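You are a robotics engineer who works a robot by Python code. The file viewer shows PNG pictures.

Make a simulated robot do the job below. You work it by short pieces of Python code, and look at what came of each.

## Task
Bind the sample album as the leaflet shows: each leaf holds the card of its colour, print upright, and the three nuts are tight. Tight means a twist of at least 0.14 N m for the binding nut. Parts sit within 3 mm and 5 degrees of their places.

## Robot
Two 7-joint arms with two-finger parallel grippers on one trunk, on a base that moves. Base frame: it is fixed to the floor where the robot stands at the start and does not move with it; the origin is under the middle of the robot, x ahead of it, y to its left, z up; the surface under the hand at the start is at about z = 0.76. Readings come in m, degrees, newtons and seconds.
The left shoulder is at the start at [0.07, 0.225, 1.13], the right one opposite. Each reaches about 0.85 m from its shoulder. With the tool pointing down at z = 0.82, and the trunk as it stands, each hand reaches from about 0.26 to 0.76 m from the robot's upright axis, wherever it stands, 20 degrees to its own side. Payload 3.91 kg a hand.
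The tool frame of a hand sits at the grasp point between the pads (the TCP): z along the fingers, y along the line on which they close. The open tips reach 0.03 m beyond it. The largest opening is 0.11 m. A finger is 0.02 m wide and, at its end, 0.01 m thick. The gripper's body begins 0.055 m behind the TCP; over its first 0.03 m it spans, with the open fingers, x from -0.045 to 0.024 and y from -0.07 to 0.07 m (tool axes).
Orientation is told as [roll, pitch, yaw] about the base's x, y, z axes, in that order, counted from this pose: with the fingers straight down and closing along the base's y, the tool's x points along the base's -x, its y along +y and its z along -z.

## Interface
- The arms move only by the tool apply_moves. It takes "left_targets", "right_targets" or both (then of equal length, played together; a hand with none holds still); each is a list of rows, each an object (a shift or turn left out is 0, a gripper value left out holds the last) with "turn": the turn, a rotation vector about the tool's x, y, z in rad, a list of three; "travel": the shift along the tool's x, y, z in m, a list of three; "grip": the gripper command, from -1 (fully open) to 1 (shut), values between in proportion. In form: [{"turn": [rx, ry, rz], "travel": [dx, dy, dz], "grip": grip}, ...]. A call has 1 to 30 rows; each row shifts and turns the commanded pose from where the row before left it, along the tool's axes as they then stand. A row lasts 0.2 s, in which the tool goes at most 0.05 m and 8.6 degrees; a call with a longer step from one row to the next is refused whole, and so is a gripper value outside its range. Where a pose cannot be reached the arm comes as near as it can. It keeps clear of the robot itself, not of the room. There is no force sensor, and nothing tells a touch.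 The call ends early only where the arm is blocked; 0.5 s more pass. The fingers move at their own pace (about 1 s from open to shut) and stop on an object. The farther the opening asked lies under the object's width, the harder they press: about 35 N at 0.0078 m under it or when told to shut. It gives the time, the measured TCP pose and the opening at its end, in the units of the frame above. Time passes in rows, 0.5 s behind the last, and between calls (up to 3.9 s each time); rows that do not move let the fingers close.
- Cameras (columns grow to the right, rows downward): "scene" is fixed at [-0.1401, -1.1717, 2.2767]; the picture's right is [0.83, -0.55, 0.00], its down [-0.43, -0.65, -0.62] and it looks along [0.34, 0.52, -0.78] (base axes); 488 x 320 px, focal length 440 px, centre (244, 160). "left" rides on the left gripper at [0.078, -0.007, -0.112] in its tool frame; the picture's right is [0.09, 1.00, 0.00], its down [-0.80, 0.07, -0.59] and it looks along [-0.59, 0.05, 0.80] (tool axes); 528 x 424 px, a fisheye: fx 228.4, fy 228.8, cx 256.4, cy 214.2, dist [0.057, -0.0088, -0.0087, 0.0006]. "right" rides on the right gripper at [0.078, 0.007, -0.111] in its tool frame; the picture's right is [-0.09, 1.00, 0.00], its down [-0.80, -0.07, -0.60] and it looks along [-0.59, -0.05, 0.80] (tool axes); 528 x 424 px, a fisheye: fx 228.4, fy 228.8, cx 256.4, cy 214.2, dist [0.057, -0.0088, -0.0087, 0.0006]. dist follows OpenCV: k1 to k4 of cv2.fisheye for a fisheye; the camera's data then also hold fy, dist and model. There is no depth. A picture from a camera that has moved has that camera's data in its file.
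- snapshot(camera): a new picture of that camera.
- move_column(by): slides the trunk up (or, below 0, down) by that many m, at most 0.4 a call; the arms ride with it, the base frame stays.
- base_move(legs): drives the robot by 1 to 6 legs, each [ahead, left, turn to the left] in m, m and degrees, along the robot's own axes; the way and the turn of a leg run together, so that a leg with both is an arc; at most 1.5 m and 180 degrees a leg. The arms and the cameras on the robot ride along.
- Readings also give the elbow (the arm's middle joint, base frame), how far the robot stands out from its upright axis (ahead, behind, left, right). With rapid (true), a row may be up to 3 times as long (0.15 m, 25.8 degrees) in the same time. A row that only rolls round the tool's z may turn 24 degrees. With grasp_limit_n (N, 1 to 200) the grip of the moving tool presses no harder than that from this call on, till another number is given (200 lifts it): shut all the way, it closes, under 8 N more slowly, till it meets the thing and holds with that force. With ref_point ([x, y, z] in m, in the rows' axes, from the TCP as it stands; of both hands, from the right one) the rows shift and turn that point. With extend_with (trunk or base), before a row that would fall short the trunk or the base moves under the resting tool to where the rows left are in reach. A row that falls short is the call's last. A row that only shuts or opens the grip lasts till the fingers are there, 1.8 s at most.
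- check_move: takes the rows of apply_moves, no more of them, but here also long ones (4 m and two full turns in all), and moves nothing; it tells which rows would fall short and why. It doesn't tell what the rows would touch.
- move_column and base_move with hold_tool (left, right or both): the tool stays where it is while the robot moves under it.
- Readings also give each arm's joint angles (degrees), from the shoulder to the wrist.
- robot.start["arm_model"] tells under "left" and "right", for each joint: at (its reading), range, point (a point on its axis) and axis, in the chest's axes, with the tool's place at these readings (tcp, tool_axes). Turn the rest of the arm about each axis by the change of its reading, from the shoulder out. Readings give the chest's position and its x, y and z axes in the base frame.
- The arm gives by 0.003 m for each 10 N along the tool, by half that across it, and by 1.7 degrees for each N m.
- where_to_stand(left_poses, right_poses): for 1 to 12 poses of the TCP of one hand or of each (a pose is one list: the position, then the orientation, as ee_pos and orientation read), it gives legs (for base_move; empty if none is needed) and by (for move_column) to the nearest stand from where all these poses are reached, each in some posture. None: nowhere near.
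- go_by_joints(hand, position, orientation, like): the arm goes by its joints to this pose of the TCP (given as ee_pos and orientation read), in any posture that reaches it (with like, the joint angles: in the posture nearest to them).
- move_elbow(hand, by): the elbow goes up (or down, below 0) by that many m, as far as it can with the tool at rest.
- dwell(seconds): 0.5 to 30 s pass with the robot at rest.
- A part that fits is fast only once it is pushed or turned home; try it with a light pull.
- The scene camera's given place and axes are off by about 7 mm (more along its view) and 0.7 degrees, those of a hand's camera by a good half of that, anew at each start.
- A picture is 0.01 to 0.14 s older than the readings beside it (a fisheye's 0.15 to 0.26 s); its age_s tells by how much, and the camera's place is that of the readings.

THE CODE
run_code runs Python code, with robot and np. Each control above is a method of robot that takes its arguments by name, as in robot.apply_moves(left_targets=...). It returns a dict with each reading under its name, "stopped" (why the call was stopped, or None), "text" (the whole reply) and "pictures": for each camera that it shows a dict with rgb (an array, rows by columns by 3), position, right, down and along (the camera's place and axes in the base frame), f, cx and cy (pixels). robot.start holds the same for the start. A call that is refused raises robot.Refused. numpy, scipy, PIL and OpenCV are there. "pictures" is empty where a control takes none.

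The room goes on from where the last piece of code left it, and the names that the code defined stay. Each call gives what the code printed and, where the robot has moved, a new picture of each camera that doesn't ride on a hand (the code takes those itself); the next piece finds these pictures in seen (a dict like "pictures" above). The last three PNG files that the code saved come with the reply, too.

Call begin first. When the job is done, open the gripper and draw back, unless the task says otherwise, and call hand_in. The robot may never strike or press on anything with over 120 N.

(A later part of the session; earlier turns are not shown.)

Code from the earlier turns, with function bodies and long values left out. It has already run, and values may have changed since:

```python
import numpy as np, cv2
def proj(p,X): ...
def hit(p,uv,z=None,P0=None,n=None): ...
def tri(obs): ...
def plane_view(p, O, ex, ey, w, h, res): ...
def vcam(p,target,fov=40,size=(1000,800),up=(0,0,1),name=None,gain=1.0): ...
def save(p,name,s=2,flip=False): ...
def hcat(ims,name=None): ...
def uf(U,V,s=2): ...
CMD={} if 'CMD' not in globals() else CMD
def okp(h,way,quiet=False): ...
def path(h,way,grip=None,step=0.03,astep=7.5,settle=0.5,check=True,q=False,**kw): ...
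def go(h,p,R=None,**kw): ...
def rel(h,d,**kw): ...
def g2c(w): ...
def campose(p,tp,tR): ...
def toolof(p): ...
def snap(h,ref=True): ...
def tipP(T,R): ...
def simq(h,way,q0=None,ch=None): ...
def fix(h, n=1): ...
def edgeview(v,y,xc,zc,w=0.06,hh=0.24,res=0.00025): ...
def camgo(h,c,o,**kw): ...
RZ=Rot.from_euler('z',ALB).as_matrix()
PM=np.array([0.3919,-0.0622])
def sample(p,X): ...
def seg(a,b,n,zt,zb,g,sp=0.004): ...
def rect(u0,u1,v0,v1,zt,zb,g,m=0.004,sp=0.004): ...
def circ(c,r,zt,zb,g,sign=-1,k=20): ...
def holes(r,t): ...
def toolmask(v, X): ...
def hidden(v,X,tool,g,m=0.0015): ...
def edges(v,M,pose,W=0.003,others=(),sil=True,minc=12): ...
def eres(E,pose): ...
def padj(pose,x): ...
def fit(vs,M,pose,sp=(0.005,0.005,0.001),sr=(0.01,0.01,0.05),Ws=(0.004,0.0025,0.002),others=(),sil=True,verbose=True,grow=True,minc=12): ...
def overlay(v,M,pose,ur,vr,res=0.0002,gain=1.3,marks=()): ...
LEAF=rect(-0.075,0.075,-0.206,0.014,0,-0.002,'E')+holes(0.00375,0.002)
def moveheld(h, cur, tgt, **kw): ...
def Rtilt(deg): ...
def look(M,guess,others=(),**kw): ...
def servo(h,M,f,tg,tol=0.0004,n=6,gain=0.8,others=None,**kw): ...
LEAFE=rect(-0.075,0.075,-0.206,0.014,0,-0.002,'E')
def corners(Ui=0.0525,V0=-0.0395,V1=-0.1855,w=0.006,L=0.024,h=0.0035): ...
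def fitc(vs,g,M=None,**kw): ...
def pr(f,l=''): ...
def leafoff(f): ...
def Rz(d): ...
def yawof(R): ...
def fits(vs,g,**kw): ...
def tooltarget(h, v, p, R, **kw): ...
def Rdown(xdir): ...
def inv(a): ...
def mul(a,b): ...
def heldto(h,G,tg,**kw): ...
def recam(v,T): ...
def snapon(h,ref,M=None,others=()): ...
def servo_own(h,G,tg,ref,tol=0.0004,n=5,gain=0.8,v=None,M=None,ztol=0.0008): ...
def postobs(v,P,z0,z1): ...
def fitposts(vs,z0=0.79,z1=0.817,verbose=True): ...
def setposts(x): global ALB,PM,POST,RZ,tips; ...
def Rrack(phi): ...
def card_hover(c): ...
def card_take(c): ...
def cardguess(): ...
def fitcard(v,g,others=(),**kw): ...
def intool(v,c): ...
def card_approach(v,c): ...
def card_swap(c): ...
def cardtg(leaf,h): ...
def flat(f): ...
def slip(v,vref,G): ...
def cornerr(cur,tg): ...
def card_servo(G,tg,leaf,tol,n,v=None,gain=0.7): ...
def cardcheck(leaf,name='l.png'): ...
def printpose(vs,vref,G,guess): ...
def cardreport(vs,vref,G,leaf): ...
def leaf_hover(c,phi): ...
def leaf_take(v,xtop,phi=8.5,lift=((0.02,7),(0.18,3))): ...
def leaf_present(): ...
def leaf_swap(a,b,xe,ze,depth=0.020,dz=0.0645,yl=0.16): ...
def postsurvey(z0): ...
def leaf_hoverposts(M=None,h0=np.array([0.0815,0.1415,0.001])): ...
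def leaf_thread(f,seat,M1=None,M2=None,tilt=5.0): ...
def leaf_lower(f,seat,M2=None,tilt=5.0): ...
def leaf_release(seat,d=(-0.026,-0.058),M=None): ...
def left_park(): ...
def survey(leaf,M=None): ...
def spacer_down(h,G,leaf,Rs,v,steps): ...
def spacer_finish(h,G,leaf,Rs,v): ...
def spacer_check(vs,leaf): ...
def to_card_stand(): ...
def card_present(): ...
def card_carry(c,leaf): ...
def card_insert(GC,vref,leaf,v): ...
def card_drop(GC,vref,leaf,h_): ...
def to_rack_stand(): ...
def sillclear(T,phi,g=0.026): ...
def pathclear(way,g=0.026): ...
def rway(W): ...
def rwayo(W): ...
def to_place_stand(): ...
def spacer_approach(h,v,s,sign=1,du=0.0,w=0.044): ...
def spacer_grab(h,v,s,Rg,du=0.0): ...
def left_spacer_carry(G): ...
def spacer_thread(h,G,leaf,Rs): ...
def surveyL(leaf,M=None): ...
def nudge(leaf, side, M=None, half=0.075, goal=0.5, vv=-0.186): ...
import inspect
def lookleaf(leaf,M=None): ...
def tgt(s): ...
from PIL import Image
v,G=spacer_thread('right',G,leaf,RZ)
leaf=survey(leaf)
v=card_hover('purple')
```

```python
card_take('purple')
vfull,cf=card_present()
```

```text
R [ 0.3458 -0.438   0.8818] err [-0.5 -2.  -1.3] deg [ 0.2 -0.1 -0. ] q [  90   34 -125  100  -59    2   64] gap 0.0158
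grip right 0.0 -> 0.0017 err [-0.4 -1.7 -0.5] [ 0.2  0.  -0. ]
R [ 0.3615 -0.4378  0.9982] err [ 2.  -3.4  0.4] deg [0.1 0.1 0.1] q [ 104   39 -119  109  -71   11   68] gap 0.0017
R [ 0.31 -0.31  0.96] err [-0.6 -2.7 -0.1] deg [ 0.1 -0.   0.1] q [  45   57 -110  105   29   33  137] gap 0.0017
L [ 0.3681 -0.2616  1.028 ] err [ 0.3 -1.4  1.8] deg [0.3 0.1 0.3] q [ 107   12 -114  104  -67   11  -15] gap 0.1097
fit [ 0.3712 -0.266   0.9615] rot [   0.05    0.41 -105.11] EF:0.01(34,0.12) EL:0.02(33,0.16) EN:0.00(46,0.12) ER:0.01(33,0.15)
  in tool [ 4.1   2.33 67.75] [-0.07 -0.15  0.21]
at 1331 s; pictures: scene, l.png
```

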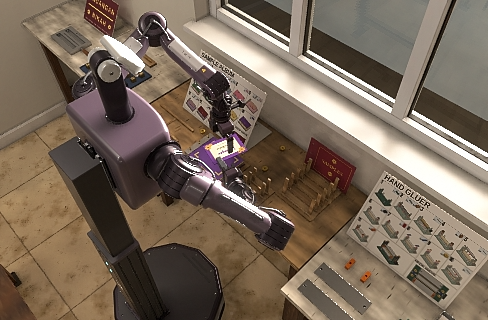

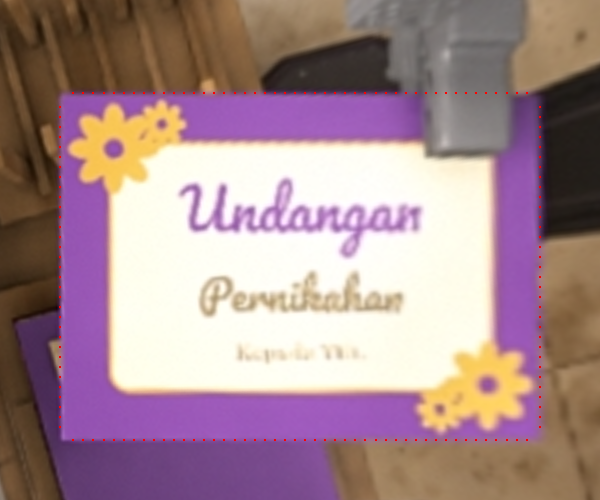

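```python
v,c=card_approach(vfull,cf)
GC,vref,v=card_carry(c,leaf)
save(v,'l.png',2,True)
```

```text
in tool [ 0.32  2.04 35.7 ] [ 0.59  0.22 -0.26]
  in tool [-0.21 -0.38 35.95] [-0.11 -0.07  0.07]
  in tool [ 0.61  1.13 28.92] [0.22 0.11 0.1 ]
  in tool [-0.35 -0.5  28.21] [0.32 0.02 0.07]
  in tool [ 0.15 -0.17 24.58] [ 0.01 -0.05  0.06]
grip left 0.099 -> 0.103 err [ 0.2  0.2 -1.6] [ 0.1 -0.3  0.2]
  in tool [-0.48  0.6  23.82] [0.12 0.01 0.13]
grip right 0.02 -> 0.0197 err [ 0.9 -2.7 -1.4] [ 0.1 -0.  -0.1]
R [ 0.2944 -0.3679  0.96  ] err [ 0.9 -2.5 -3.1] deg [ 0.1 -0.  -0.1] q [  43   65 -110  106   29   40  136] gap 0.0197
fit [ 0.3703 -0.268   0.9624] rot [   1.41    0.55 -105.05] EF:0.03(29,0.10) EL:0.01(33,0.06) EN:-0.00(30,0.09)
  in tool [-0.5   0.65 23.88] [0.19 0.01 0.1 ]
by print 7 0.0276243719509921
  in tool [-0.26  0.13 23.42] [-1.15 -0.02  0.15]
L [ 0.3917 -0.1738  0.8951] err [-0.6  0.5 -1.2] deg [ 0.2 -0.1  0. ] q [  82   26 -112   94  -66   -9   68] gap 0.103
  holes [ 0.5 -0.2] centre [ 0.8 -0.2] free [ 1.2 -0.2] z 0.8013 rot [ 0.  -0.   0.2]
L [ 0.3917 -0.1738  0.8381] err [-0.6  0.  -0.9] deg [ 0.3 -0.1  0. ] q [  77   23 -115   87  -59  -11   64] gap 0.103
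slip [-0.    0.01  0.    0.02  0.01 -0.03]
  in tool [-0.83  0.88 23.78] [ 0.29 -0.07  0.11]
at 1353 s; pictures: scene, r.png, l.png
```

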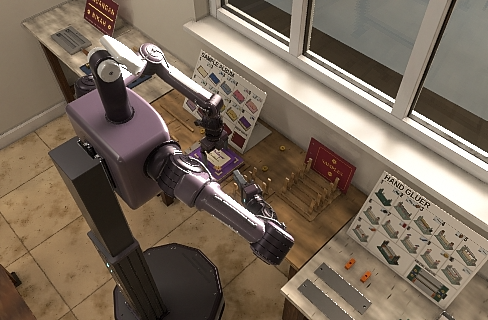

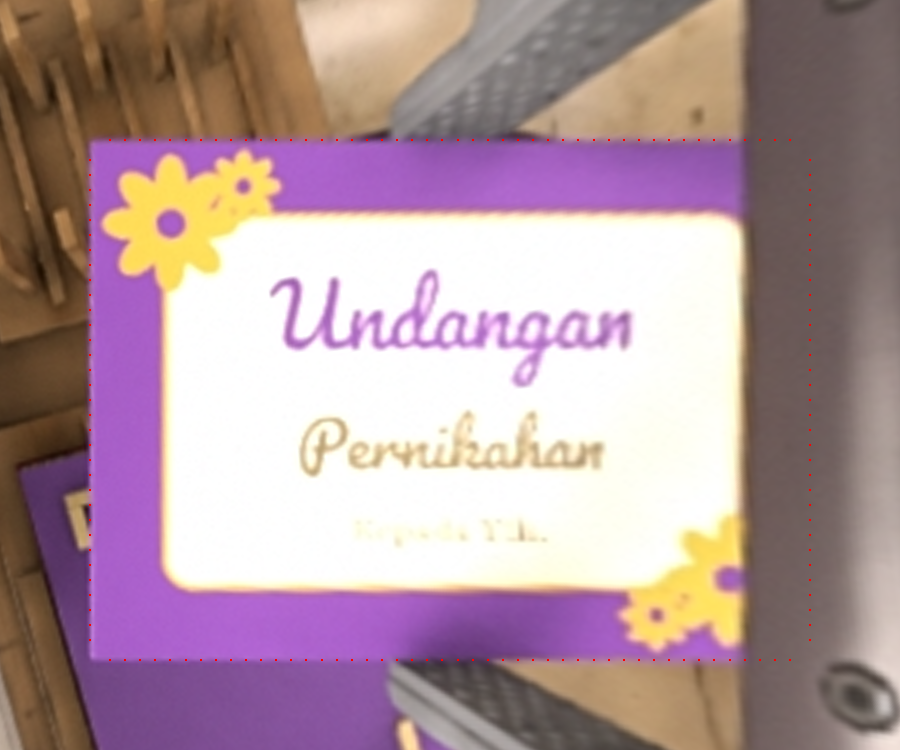

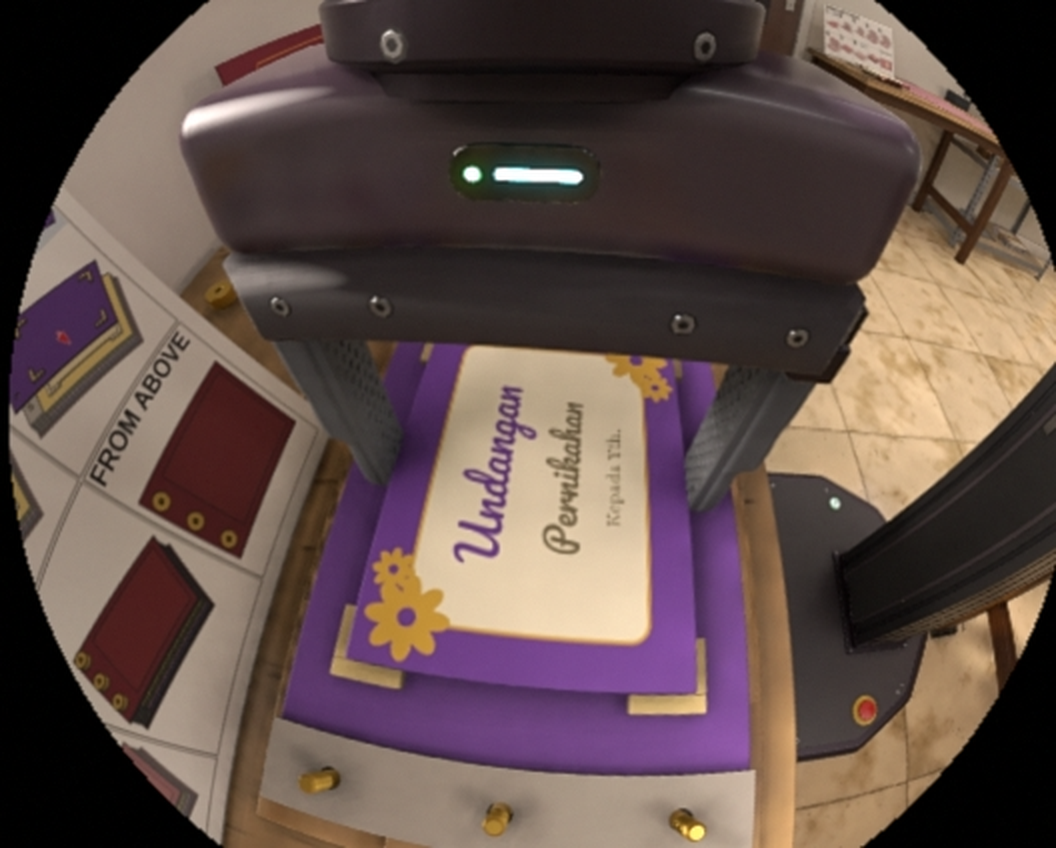

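```python
v,h_,sl=card_insert(GC,vref,leaf,v); print(h_,sl.ravel())
```

```text
off [-1.08  1.13  3.44] [ 0.33 -0.02  0.05] worst 1.18 err [-0.6  0.  -0.9]
  off [-0.23  0.03 -0.63] [ 0.3  -0.12  0.03] worst 0.27 err [-0.5  0.8 -1.8]
  off [-0.23  0.03  2.17] [ 0.3  -0.12  0.03] worst 0.27 err [-0.5  0.8 -1.8]
  off [0.38 0.05 0.4 ] [-0.41  0.01  0.02] worst 0.40 err [0.6 0.8 0.5]
slip [ 0.01  0.03  0.    0.02  0.02 -0.02]
0.006402517418252818 [ 0.01  0.03  0.    0.02  0.02 -0.02]
at 1355 s; pictures: scene, l.png
```

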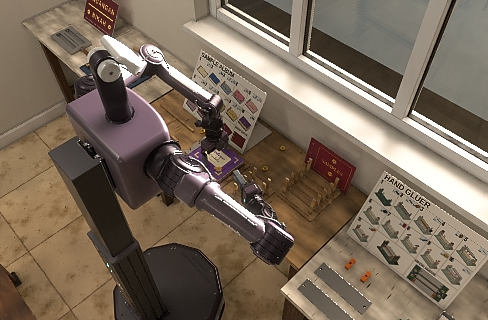

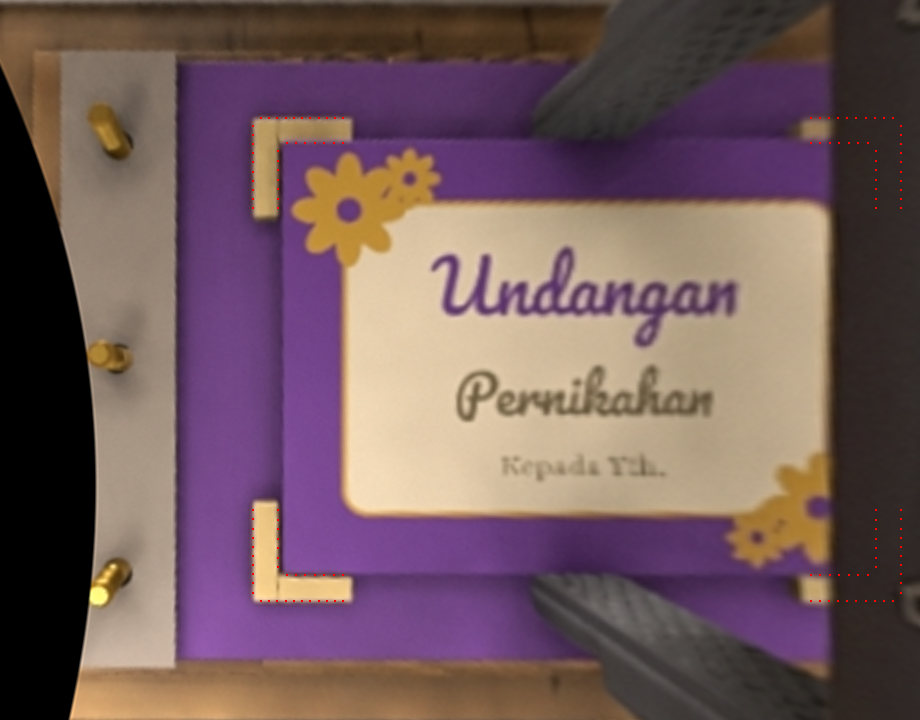

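```python
l2=card_drop(GC,vref,leaf,h_-0.0003)
```

```text
L [ 0.3925 -0.1743  0.831 ] err [-0.3  0.3  0.1] deg [-0.  -0.1  0.1] q [  76   23 -116   86  -58  -11   63] gap 0.103
[ 0.01  0.03  0.    0.02  0.01 -0.03] [-0.0021 -0.5888  5.707 ]
grip left 0.11 -> 0.11 err [-0.6  0.4 -0.2] [ 0.1 -0.1  0.2]
  holes [ 0.8 -0.7] centre [ 1.2 -0.7] free [ 1.6 -0.7] z 0.8010 rot [0.04 0.04 0.23]
card in pocket: mm [-0.78 -0.19  2.95] deg [-0.63 -0.36  0.07] 8 0.03
card in pocket: mm [-0.8  -0.09  2.9 ] deg [-0.26 -0.    0.06] 8 0.04
at 1364 s; pictures: scene, l.png
```

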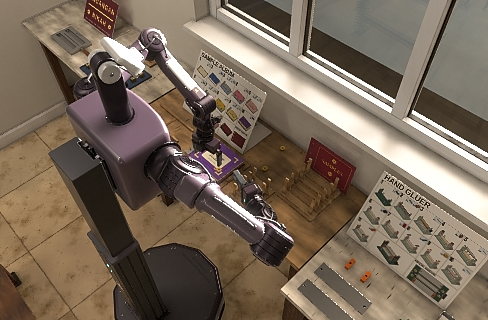

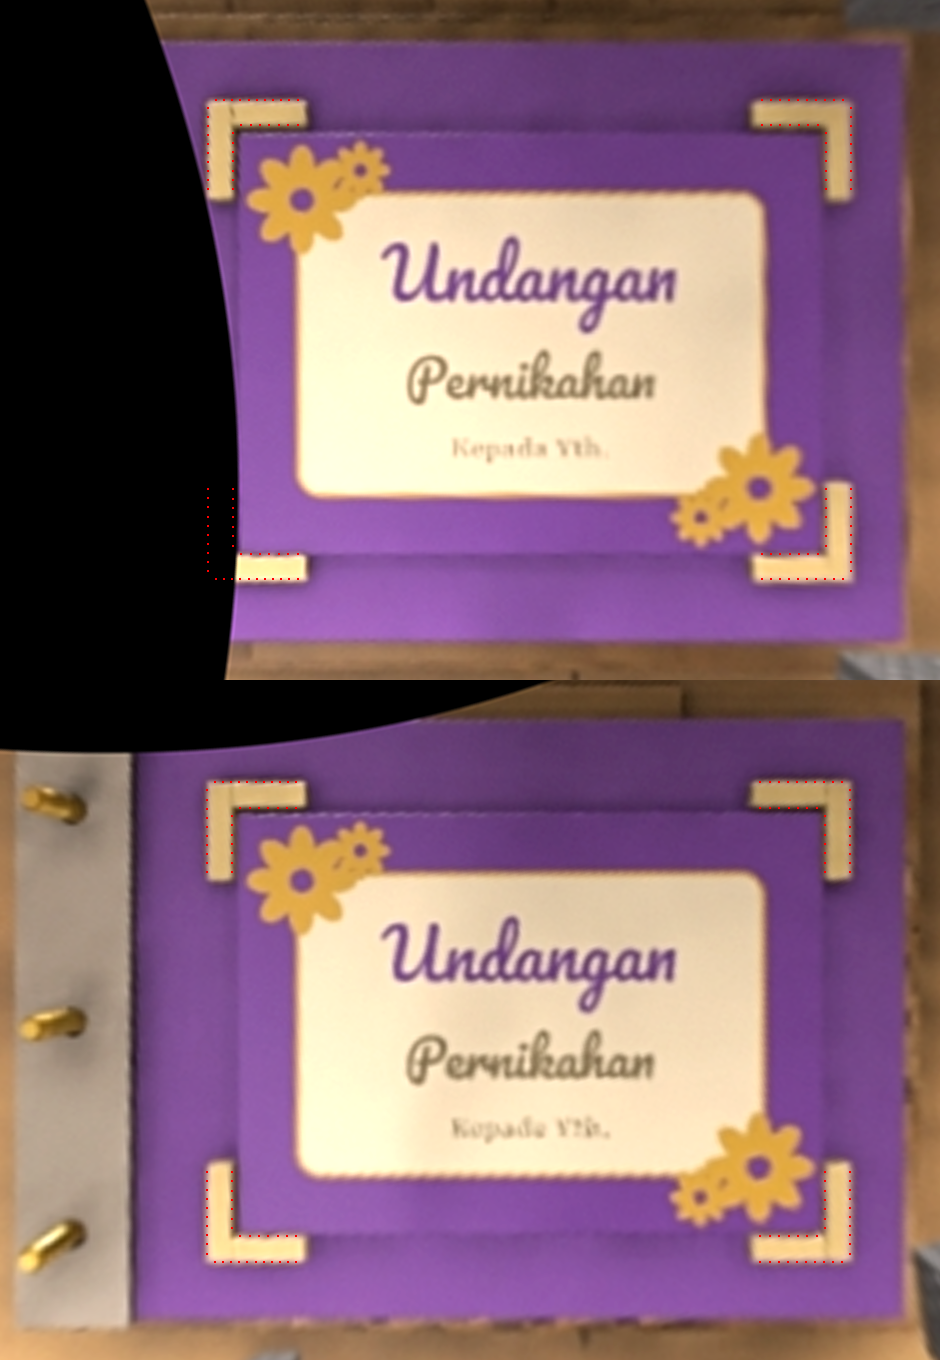

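```python
leaf=flat(l2); leafP=leaf
to_rack_stand()
cv=[]
for T,ph in [([0.54,-0.53,0.93],-10),([0.58,-0.50,0.96],-25),([0.56,-0.60,0.90],-30)]:
    R=Rrack(ph); go('right',tipP(T,R),R,grip=g2c(0.026)); cv.append(snap('right'))
save(cv[0],'l.png',2,True); save(cv[1],'r.png',2,True); save(cv[2],'t.png',2,True)
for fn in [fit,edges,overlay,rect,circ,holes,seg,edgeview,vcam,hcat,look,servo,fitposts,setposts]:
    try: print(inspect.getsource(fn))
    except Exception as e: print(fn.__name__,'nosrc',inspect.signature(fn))
print(LEAF[0],LEAF[-1],len(LEAF),len(LEAFE))
```

```text
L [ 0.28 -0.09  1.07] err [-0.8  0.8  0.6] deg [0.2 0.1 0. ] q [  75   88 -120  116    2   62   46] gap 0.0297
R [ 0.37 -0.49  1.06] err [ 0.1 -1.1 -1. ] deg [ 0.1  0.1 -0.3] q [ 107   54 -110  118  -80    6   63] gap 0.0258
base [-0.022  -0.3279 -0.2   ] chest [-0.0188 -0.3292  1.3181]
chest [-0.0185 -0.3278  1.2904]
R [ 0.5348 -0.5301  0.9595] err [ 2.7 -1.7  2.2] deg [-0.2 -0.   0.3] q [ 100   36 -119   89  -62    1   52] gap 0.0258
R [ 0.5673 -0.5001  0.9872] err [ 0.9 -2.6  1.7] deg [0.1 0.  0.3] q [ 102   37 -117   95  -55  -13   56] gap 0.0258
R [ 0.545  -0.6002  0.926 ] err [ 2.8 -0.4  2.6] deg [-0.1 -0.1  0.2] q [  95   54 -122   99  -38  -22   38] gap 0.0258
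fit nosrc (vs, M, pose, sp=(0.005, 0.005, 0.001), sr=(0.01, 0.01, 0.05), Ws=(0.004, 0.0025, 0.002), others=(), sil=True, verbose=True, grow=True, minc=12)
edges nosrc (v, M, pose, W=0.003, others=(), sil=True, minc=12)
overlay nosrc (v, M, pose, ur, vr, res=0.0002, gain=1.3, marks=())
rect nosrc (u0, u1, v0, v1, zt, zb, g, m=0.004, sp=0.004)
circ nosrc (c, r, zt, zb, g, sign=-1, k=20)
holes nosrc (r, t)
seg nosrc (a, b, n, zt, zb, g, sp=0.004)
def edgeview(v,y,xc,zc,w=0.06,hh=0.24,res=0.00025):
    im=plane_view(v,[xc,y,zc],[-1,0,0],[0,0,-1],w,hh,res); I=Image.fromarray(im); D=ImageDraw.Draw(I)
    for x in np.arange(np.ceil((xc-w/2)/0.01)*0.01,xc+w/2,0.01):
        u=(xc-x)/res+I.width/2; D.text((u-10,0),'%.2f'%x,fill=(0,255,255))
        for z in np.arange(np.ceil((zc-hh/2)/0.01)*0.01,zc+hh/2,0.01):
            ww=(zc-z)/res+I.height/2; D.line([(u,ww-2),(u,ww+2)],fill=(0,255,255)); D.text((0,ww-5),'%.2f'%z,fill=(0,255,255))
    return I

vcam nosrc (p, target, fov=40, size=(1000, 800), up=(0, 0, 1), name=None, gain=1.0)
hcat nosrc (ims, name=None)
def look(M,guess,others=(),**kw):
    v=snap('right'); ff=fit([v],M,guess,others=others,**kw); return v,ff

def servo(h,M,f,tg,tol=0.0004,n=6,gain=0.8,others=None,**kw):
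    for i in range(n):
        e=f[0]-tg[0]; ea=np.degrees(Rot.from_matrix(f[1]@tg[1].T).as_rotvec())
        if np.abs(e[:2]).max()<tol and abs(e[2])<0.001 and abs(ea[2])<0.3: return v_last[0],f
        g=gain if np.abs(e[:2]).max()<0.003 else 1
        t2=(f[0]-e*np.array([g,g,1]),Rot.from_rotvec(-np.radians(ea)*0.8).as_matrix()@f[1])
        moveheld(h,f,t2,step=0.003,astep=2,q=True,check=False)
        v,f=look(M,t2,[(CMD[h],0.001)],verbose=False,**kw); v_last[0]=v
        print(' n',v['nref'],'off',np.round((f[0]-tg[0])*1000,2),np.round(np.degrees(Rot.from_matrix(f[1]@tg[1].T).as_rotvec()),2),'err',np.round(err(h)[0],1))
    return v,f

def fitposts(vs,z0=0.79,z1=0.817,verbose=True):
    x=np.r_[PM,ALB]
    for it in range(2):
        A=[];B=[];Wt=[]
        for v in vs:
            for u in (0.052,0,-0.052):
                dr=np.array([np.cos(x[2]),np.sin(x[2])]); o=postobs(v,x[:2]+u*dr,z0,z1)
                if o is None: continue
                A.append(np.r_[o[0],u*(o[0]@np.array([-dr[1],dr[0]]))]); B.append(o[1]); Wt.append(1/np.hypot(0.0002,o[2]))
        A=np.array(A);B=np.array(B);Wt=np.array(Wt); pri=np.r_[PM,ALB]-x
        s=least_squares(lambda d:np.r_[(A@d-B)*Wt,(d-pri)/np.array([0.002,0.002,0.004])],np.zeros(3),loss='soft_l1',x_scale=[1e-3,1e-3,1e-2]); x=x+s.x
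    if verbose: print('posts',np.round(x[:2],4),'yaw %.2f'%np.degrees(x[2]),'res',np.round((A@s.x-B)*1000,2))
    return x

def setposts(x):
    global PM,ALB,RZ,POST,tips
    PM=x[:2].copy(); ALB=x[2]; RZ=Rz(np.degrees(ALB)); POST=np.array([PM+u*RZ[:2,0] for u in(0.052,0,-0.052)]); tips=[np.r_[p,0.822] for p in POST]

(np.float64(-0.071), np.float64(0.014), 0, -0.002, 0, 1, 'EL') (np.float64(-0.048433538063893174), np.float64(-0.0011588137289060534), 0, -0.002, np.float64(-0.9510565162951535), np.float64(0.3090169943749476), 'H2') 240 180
at 1387 s; pictures: scene, l.png, r.png, t.png
```

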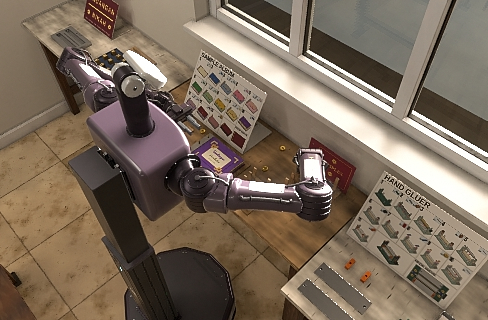

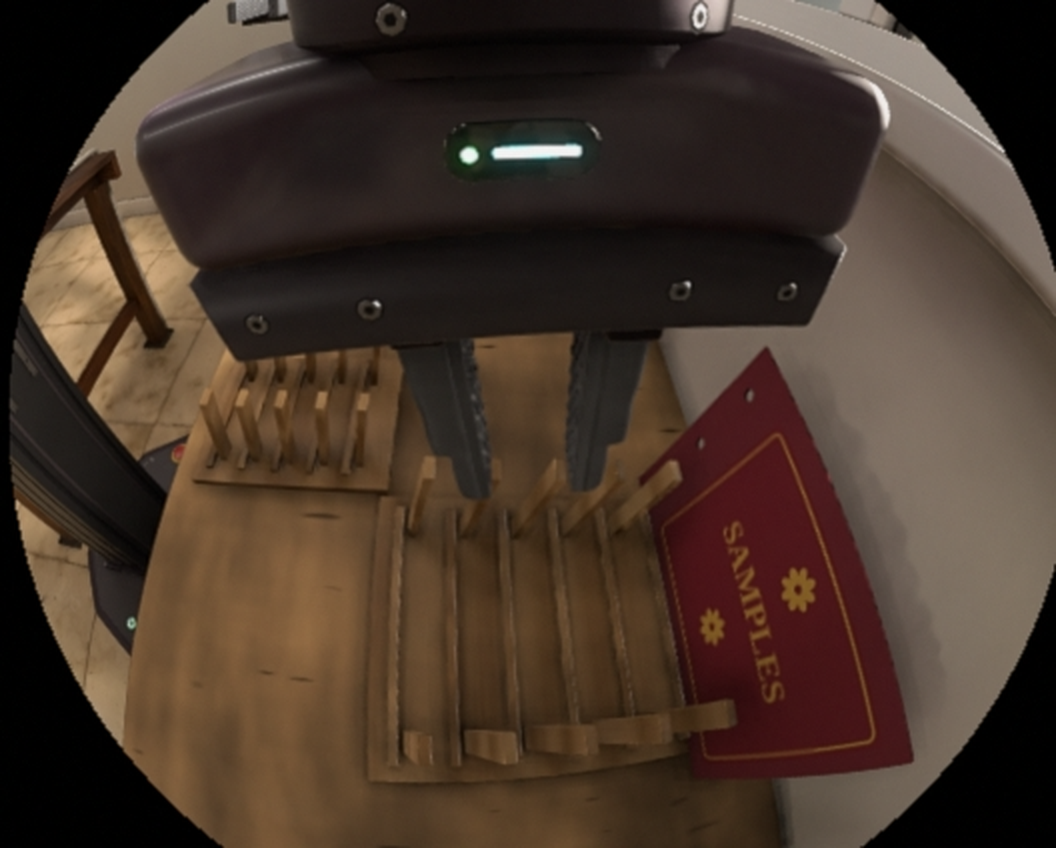

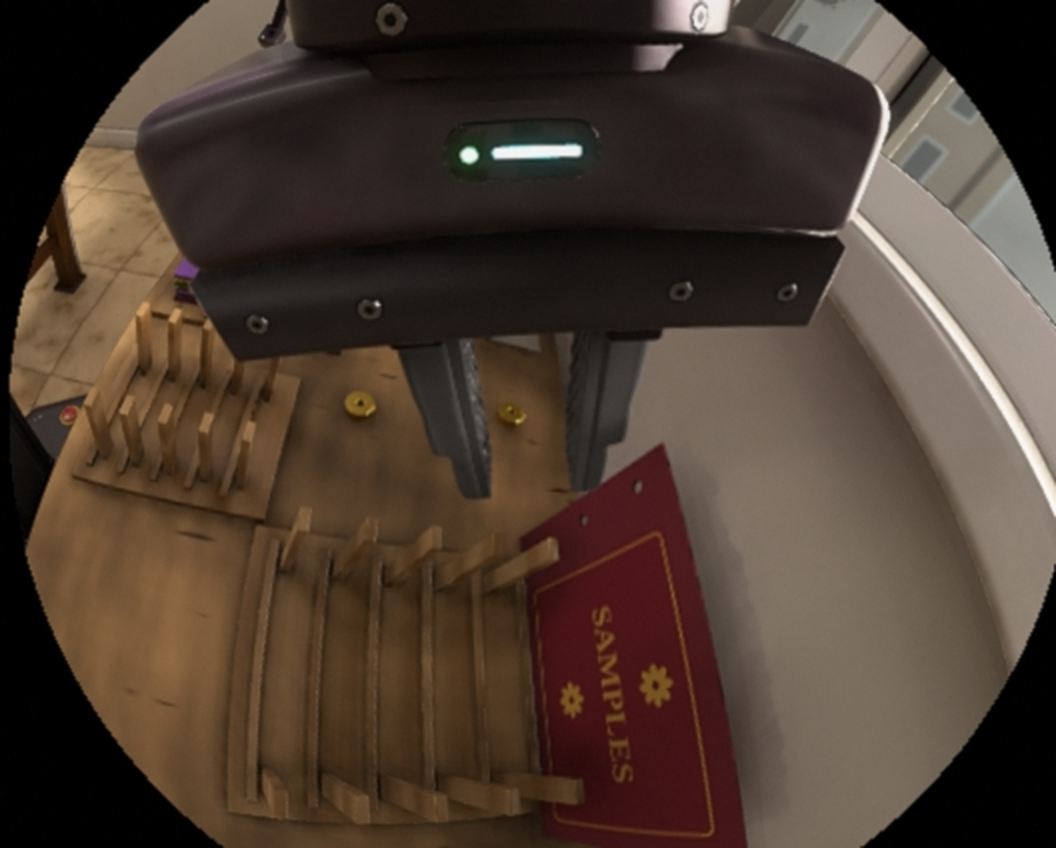

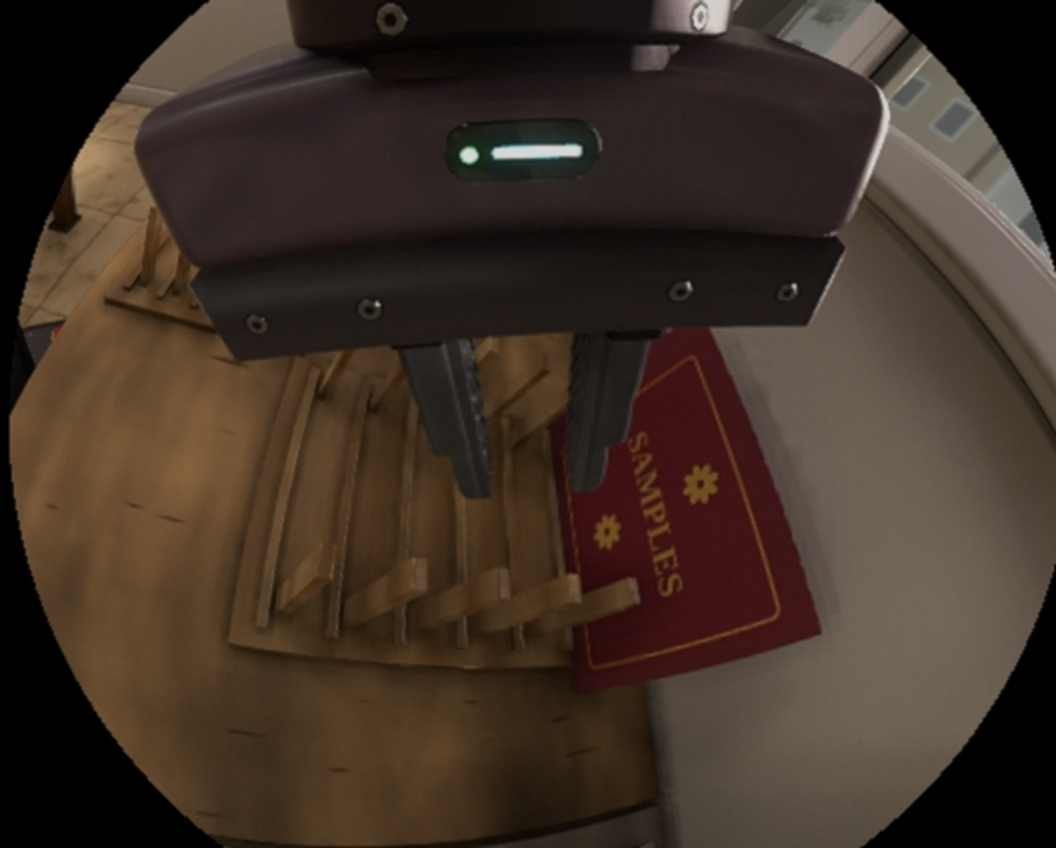

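```python
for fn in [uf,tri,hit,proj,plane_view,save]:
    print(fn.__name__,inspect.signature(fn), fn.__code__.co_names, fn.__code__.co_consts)
print(cv[0].keys())
```

```text
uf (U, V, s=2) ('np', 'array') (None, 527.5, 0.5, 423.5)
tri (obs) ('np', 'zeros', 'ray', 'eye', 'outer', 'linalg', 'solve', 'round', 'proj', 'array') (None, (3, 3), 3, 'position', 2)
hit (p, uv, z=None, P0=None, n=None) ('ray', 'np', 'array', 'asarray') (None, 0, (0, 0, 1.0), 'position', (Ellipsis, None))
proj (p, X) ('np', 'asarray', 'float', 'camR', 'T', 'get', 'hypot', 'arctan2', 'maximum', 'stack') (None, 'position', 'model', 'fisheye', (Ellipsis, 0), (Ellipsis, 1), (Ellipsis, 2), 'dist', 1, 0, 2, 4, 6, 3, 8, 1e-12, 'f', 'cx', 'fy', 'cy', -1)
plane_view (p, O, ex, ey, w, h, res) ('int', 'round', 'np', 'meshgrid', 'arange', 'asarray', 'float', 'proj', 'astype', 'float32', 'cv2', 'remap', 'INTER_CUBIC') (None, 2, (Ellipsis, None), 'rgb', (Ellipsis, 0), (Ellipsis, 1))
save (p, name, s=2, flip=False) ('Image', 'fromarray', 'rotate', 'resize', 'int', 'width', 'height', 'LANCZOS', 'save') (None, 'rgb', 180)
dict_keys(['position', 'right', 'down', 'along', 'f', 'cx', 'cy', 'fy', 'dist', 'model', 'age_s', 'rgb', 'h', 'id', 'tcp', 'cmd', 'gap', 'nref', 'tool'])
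at 1387 s; pictures: none, as the robot has not moved
```

```python
P={}
for nm,obs in {'TL':[(0,766,347),(1,663,444)],'TR':[(0,913,761),(2,821,633)],'BR':[(0,693,777),(2,578,690)],'BL':[(0,640,481),(1,520,539)],
   'H0':[(0,750,395),(1,638,487)],'H1':[(0,701,443),(1,584,520)],'supL':[(0,676,470),(1,554,548)],'supR':[(0,733,712),(1,581,791),(2,636,591)]}.items():
    r=tri([(cv[i],uf(a,b)) for i,a,b in obs]); P[nm]=r[0]; print(nm,r)
print(np.linalg.norm(P['TL']-P['TR']),np.linalg.norm(P['TL']-P['BL']),np.linalg.norm(P['TR']-P['BR']))
```

```text
TL (array([ 0.681 , -0.4498,  0.9298]), [array([-0.39, -0.01]), array([0.38, 0.08])])
TR (array([ 0.6923, -0.6674,  0.9225]), [array([-0.16, -0.06]), array([0.17, 0.06])])
BR (array([ 0.6598, -0.666 ,  0.7777]), [array([-0.43, -0.2 ]), array([0.45, 0.24])])
BL (array([ 0.6612, -0.4449,  0.7704]), [array([0.23, 0.04]), array([-0.22, -0.07])])
H0 (array([ 0.6767, -0.4655,  0.906 ]), [array([-0.07, -0.01]), array([0.07, 0.02])])
H1 (array([ 0.6703, -0.4636,  0.854 ]), [array([-0.06, -0.01]), array([0.06, 0.02])])
supL (array([ 0.642 , -0.4884,  0.8614]), [array([-0.05, -0.01]), array([0.05, 0.01])])
supR (array([ 0.6473, -0.6252,  0.856 ]), [array([ 0.07, -0.74]), array([-0.18,  0.47]), array([0.06, 0.23])])
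0.21806703125642432 0.1606828273617879 0.1484168491628179
at 1387 s; pictures: none, as the robot has not moved
```

```python
print([ (m[6],round(float(m[0]),4),round(float(m[1]),4),m[4],m[5]) for m in LEAF if m[6][0]=='E'][::20])
def covmodel(hw=0.077,l=0.016,r=-0.208,t=0.003): 
    E=rect(-hw,hw,r,l,0,-t,'E'); return E, holes(0.00375,t)
COVE,COVH=covmodel(); print(set(m[6] for m in COVE))
ang=np.radians(10); Rc=np.c_[[np.sin(ang),0,np.cos(ang)],[0,1,0],[-np.cos(ang),0,np.sin(ang)]]
g=(np.array([0.675,-0.461,0.846]),Rc)
path('right',[([0.46,-0.52,0.95],Rrack(-40))])
cv.append(snap('right'))
go('right',[0.52,-0.47,0.93],Rrack(-55)); cv.append(snap('right')); save(cv[-1],'l.png',2,True)
cp=fit(cv,COVE+COVH,g,sp=(0.005,0.005,0.005),sr=(0.03,0.03,0.03),Ws=(0.006,0.004,0.002),minc=6)
overlay(cv[-1],COVE+COVH,cp,(-0.09,0.09),(-0.225,0.03),res=0.00025,gain=1.5).save('r.png')
print(cp)
```

```text
[('EL', -0.071, 0.014, 0, 1), ('EL', 0.0101, 0.014, 0, 1), ('ER', -0.0548, -0.206, 0, -1), ('ER', 0.0264, -0.206, 0, -1), ('EF', 0.075, -0.17, 1, 0), ('EF', 0.075, -0.09, 1, 0), ('EF', 0.075, -0.01, 1, 0), ('EN', -0.075, -0.146, -1, 0), ('EN', -0.075, -0.066, -1, 0)]
{'EF', 'EL', 'EN', 'ER'}
R [ 0.46 -0.52  0.95] err [ 3.5 -1.3  2. ] deg [0.1 0.  0.1] q [  95   55 -123  123  -38  -47   50] gap 0.0258
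R [ 0.52 -0.47  0.93] err [ 3.6 -0.8  1.2] deg [-0.2 -0.1 -0.2] q [  88   41 -129  110   -8  -60   35] gap 0.0258
fit [ 0.6738 -0.4593  0.8475] rot [  0.97 -81.24   0.74] EF:0.28(252,0.45) EL:0.50(138,0.54) EN:-0.18(206,0.69) ER:0.46(112,0.28) H0:-0.06(80,0.52) H1:0.01(80,0.77) H2:-0.52(29,0.52)
(array([ 0.6738, -0.4593,  0.8475]), array([[ 0.1523, -0.0191, -0.9881],
       [-0.0012,  0.9998, -0.0195],
       [ 0.9883,  0.0041,  0.1523]]))
at 1390 s; pictures: scene, l.png, r.png
```

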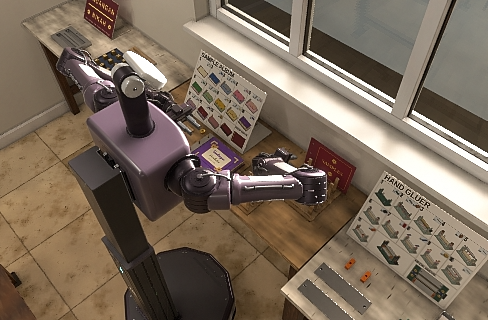

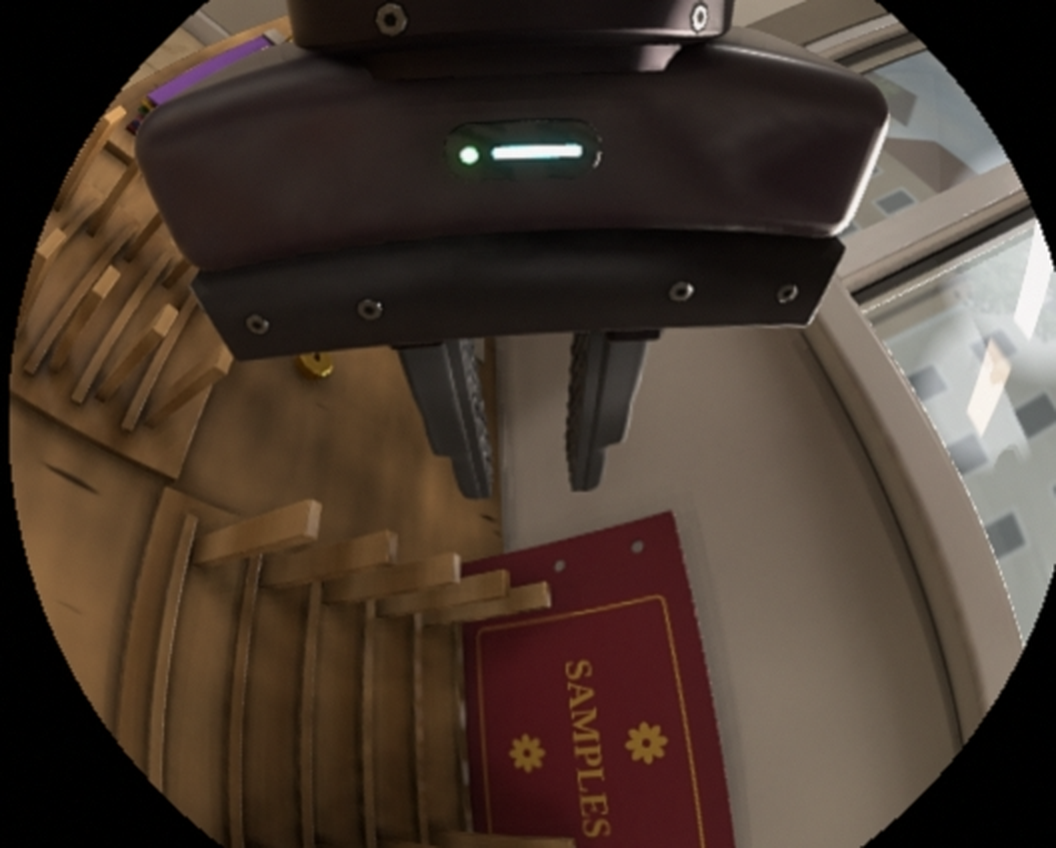

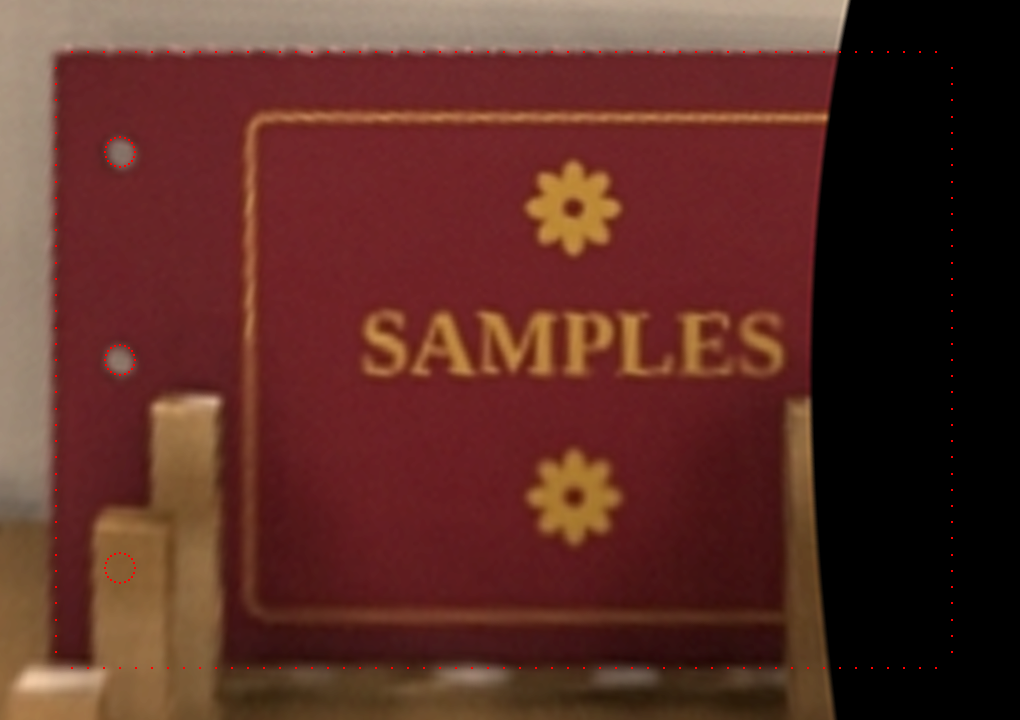

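```python
from PIL import ImageDraw
def drawlines(v,lines,s=2):
    I=Image.fromarray(v['rgb']).resize((528*s,424*s),Image.LANCZOS); D=ImageDraw.Draw(I)
    for P_,col in lines:
        for q in proj(v,np.array(P_)):
            u,w=(q+0.5)*s-0.5; D.ellipse([u-1,w-1,u+1,w+1],fill=col)
    return I.rotate(180)
ys=np.linspace(-0.7,-0.4,16)
L=[([[0.677,y,1.051] for y in ys],(255,0,0)),([[0.677,y,1.08] for y in ys],(0,255,0)),([[0.650,y,0.857] for y in np.r_[np.linspace(-0.64,-0.61,6),np.linspace(-0.50,-0.47,6)]],(0,255,255))]
hcat([drawlines(cv[i],L).crop((480,60,1056,848)) for i in (0,1,4)],'l.png')
def covtip(xb,zb,th,Lg): 
    t=np.radians(th); return (xb-Lg*np.sin(t),zb+Lg*np.cos(t),-th)
def supclear(xb,zb,th):
    t=np.radians(th); front=(xb-(0.857-zb)*np.tan(t)-0.650)*np.cos(t)-0.0015; rear=0.667+0.155*(zb-0.77)-xb-0.0015
    return front*1000,rear*1000
for Lg in (0.109,0.104):
    W=[]
    for xb,zb,th in [(0.6655,0.770,7),(0.6655,0.780,8),(0.6665,0.790,10.5),(0.6675,0.800,13.5),(0.669,0.815,17),(0.670,0.84,20),(0.664,0.87,20),(0.64,0.90,16),(0.60,0.93,8),(0.56,0.95,0)]:
        W.append(covtip(xb,zb,th,Lg)); print(np.round(W[-1],4),np.round(supclear(xb,zb,th),1),'sill %.1f'%(1000*sillclear(W[-1][:2],W[-1][2],0.003)))
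    pathclear([tuple(np.round(w,4)) for w in W],0.003)
```

```text
[ 0.6522  0.8782 -7.    ] [3.3 0. ] sill 4.3
[ 0.6503  0.8879 -8.    ] [3.1 1.6] sill 9.8
[  0.6466   0.8972 -10.5   ] [2.5 2.1] sill 11.9
[  0.6421   0.906  -13.5   ] [2.2 2.7] sill 11.9
[  0.6371   0.9192 -17.    ] [4.4 3.5] sill 20.7
[  0.6327   0.9424 -20.    ] [11.5  6.4] sill 22.8
[  0.6267   0.9724 -20.    ] [16.1 17. ] sill 26.7
[  0.61     1.0048 -16.    ] [ 0.7 45.7] sill 42.7
[ 0.5848  1.0379 -8.    ] [-40.9  90.3] sill 69.6
[0.56  1.059 0.   ] [-91.5 133.4] sill 88.4
(np.float64(0.6503), np.float64(0.8879), np.float64(-8.0)) clear mm 4.3
(np.float64(0.6466), np.float64(0.8972), np.float64(-10.5)) clear mm 9.8
(np.float64(0.6421), np.float64(0.906), np.float64(-13.5)) clear mm 8.8
(np.float64(0.6371), np.float64(0.9192), np.float64(-17.0)) clear mm 11.8
(np.float64(0.6327), np.float64(0.9424), np.float64(-20.0)) clear mm 20.8
(np.float64(0.6267), np.float64(0.9724), np.float64(-20.0)) clear mm 22.2
(np.float64(0.61), np.float64(1.0048), np.float64(-16.0)) clear mm 26.7
(np.float64(0.5848), np.float64(1.0379), np.float64(-8.0)) clear mm 42.7
(np.float64(0.56), np.float64(1.059), np.float64(0.0)) clear mm 69.6
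[ 0.6528  0.8732 -7.    ] [3.3 0. ] sill 3.7
[ 0.651  0.883 -8.   ] [3.1 1.6] sill 8.8
[  0.6475   0.8923 -10.5   ] [2.5 2.1] sill 16.8
[  0.6432   0.9011 -13.5   ] [2.2 2.7] sill 12.4
[  0.6386   0.9145 -17.    ] [4.4 3.5] sill 20.7
[  0.6344   0.9377 -20.    ] [11.5  6.4] sill 22.8
[  0.6284   0.9677 -20.    ] [16.1 17. ] sill 25.0
[  0.6113   1.     -16.    ] [ 0.7 45.7] sill 39.2
[ 0.5855  1.033  -8.    ] [-40.9  90.3] sill 65.7
[0.56  1.054 0.   ] [-91.5 133.4] sill 84.9
(np.float64(0.651), np.float64(0.883), np.float64(-8.0)) clear mm 3.7
(np.float64(0.6475), np.float64(0.8923), np.float64(-10.5)) clear mm 8.9
(np.float64(0.6432), np.float64(0.9011), np.float64(-13.5)) clear mm 11.9
(np.float64(0.6386), np.float64(0.9145), np.float64(-17.0)) clear mm 12.5
(np.float64(0.6344), np.float64(0.9377), np.float64(-20.0)) clear mm 20.7
(np.float64(0.6284), np.float64(0.9677), np.float64(-20.0)) clear mm 21.5
(np.float64(0.6113), np.float64(1.0), np.float64(-16.0)) clear mm 25.0
(np.float64(0.5855), np.float64(1.033), np.float64(-8.0)) clear mm 39.2
(np.float64(0.56), np.float64(1.054), np.float64(0.0)) clear mm 65.7
at 1390 s; pictures: l.png
```

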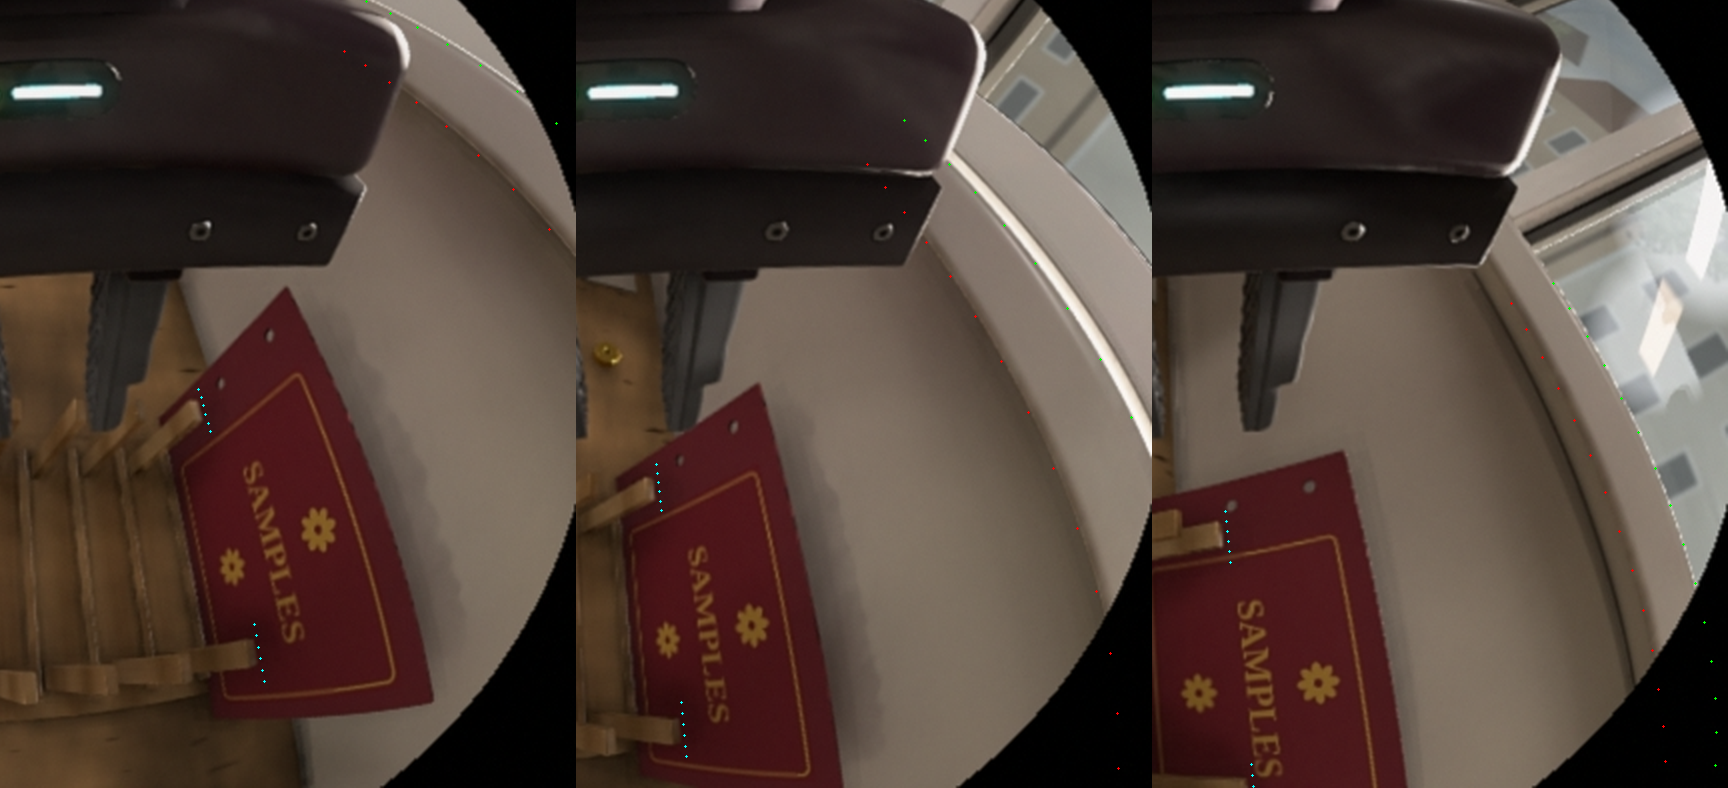

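```python
for Lg in (0.109,0.114,0.118,0.122,0.126):
    W=[covtip(xb,zb,th,Lg) for xb,zb,th in [(0.6655,0.770,9),(0.666,0.778,10.5),(0.667,0.788,12.5),(0.6685,0.800,16),(0.670,0.815,20),(0.671,0.84,22)]]
    cl=[1000*min(sillclear(np.array(a[:2])*(1-t)+np.array(b[:2])*t,a[2]*(1-t)+b[2]*t,0.003) for t in np.linspace(0,1,15)) for a,b in zip(W[:-1],W[1:])]
    print(Lg,np.round(cl,1))
print([np.round(supclear(*a),1) for a in [(0.6655,0.770,9),(0.666,0.778,10.5),(0.667,0.788,12.5),(0.6685,0.800,16),(0.670,0.815,20),(0.671,0.84,22)]])
CW=[(0.60,0.95,-35),(0.664,0.9395,-36),(0.6765,0.9245,-36),(0.6875,0.909,-36),(0.672,0.903,-28),(0.656,0.897,-18),(0.647,0.888,-10)]
pathclear(CW,0.026)
print(okp('right',rway(CW)) if 'okp' in globals() else '')
```

```text
0.109 [14.8 15.8 15.5 21.4 28.6]
0.114 [15.6 12.6 12.6 21.4 29.1]
0.118 [15.1 10.8 11.  21.4 29.6]
0.122 [11.4  9.  10.8 21.4 30.1]
0.126 [ 7.9  7.1 10.7 21.4 30.5]
[array([0.2, 0. ]), array([-0.2,  0.7]), array([0.2, 1.3]), array([0.6, 1.7]), array([2.9, 2.5]), array([11.6,  5.4])]
(0.664, 0.9395, -36) clear mm 20.2
(0.6765, 0.9245, -36) clear mm 18.8
(0.6875, 0.909, -36) clear mm 18.8
(0.672, 0.903, -28) clear mm 17.9
(0.656, 0.897, -18) clear mm 13.0
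(0.647, 0.888, -10) clear mm 13.0
True
at 1390 s; pictures: scene
```

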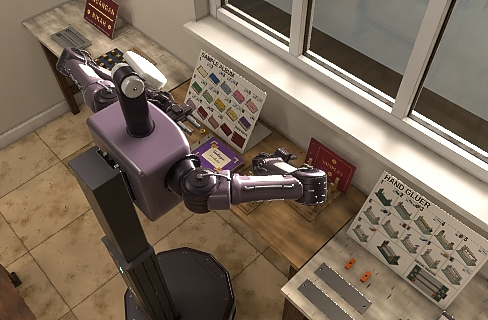

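```python
off=-np.array([0.0025,-0.0013,0.0018])
path('right',rwayo(CW[:3]),step=0.02)
v=snap('right'); print(v['tool'][0]+v['tool'][1][:,2]*0.03, v['gap'])
save(v,'l.png',2,True)
cp2=fit([v],COVE+COVH,cp,sp=(0.003,0.003,0.003),sr=(0.01,0.01,0.01),Ws=(0.004,0.002),minc=6)
print('top front',cp2[0]+cp2[1]@np.array([0.077,-0.097,0]))
```

```text
R [ 0.6564 -0.5559  0.947 ] err [-0.5  0.1  1.1] deg [-0.1 -0.1  0.1] q [  88   38 -111   78  -39  -19   35] gap 0.0258
[ 0.6731 -0.556   0.9242] 0.0258
fit [ 0.6773 -0.4605  0.8426] rot [  0.36 -81.22   0.61] EF:-0.10(37,0.15) EL:1.02(2,1.66) EN:-0.00(44,0.79) ER:-0.09(37,0.23)
top front [ 0.6901 -0.5572  0.9189]
at 1394 s; pictures: scene, l.png
```

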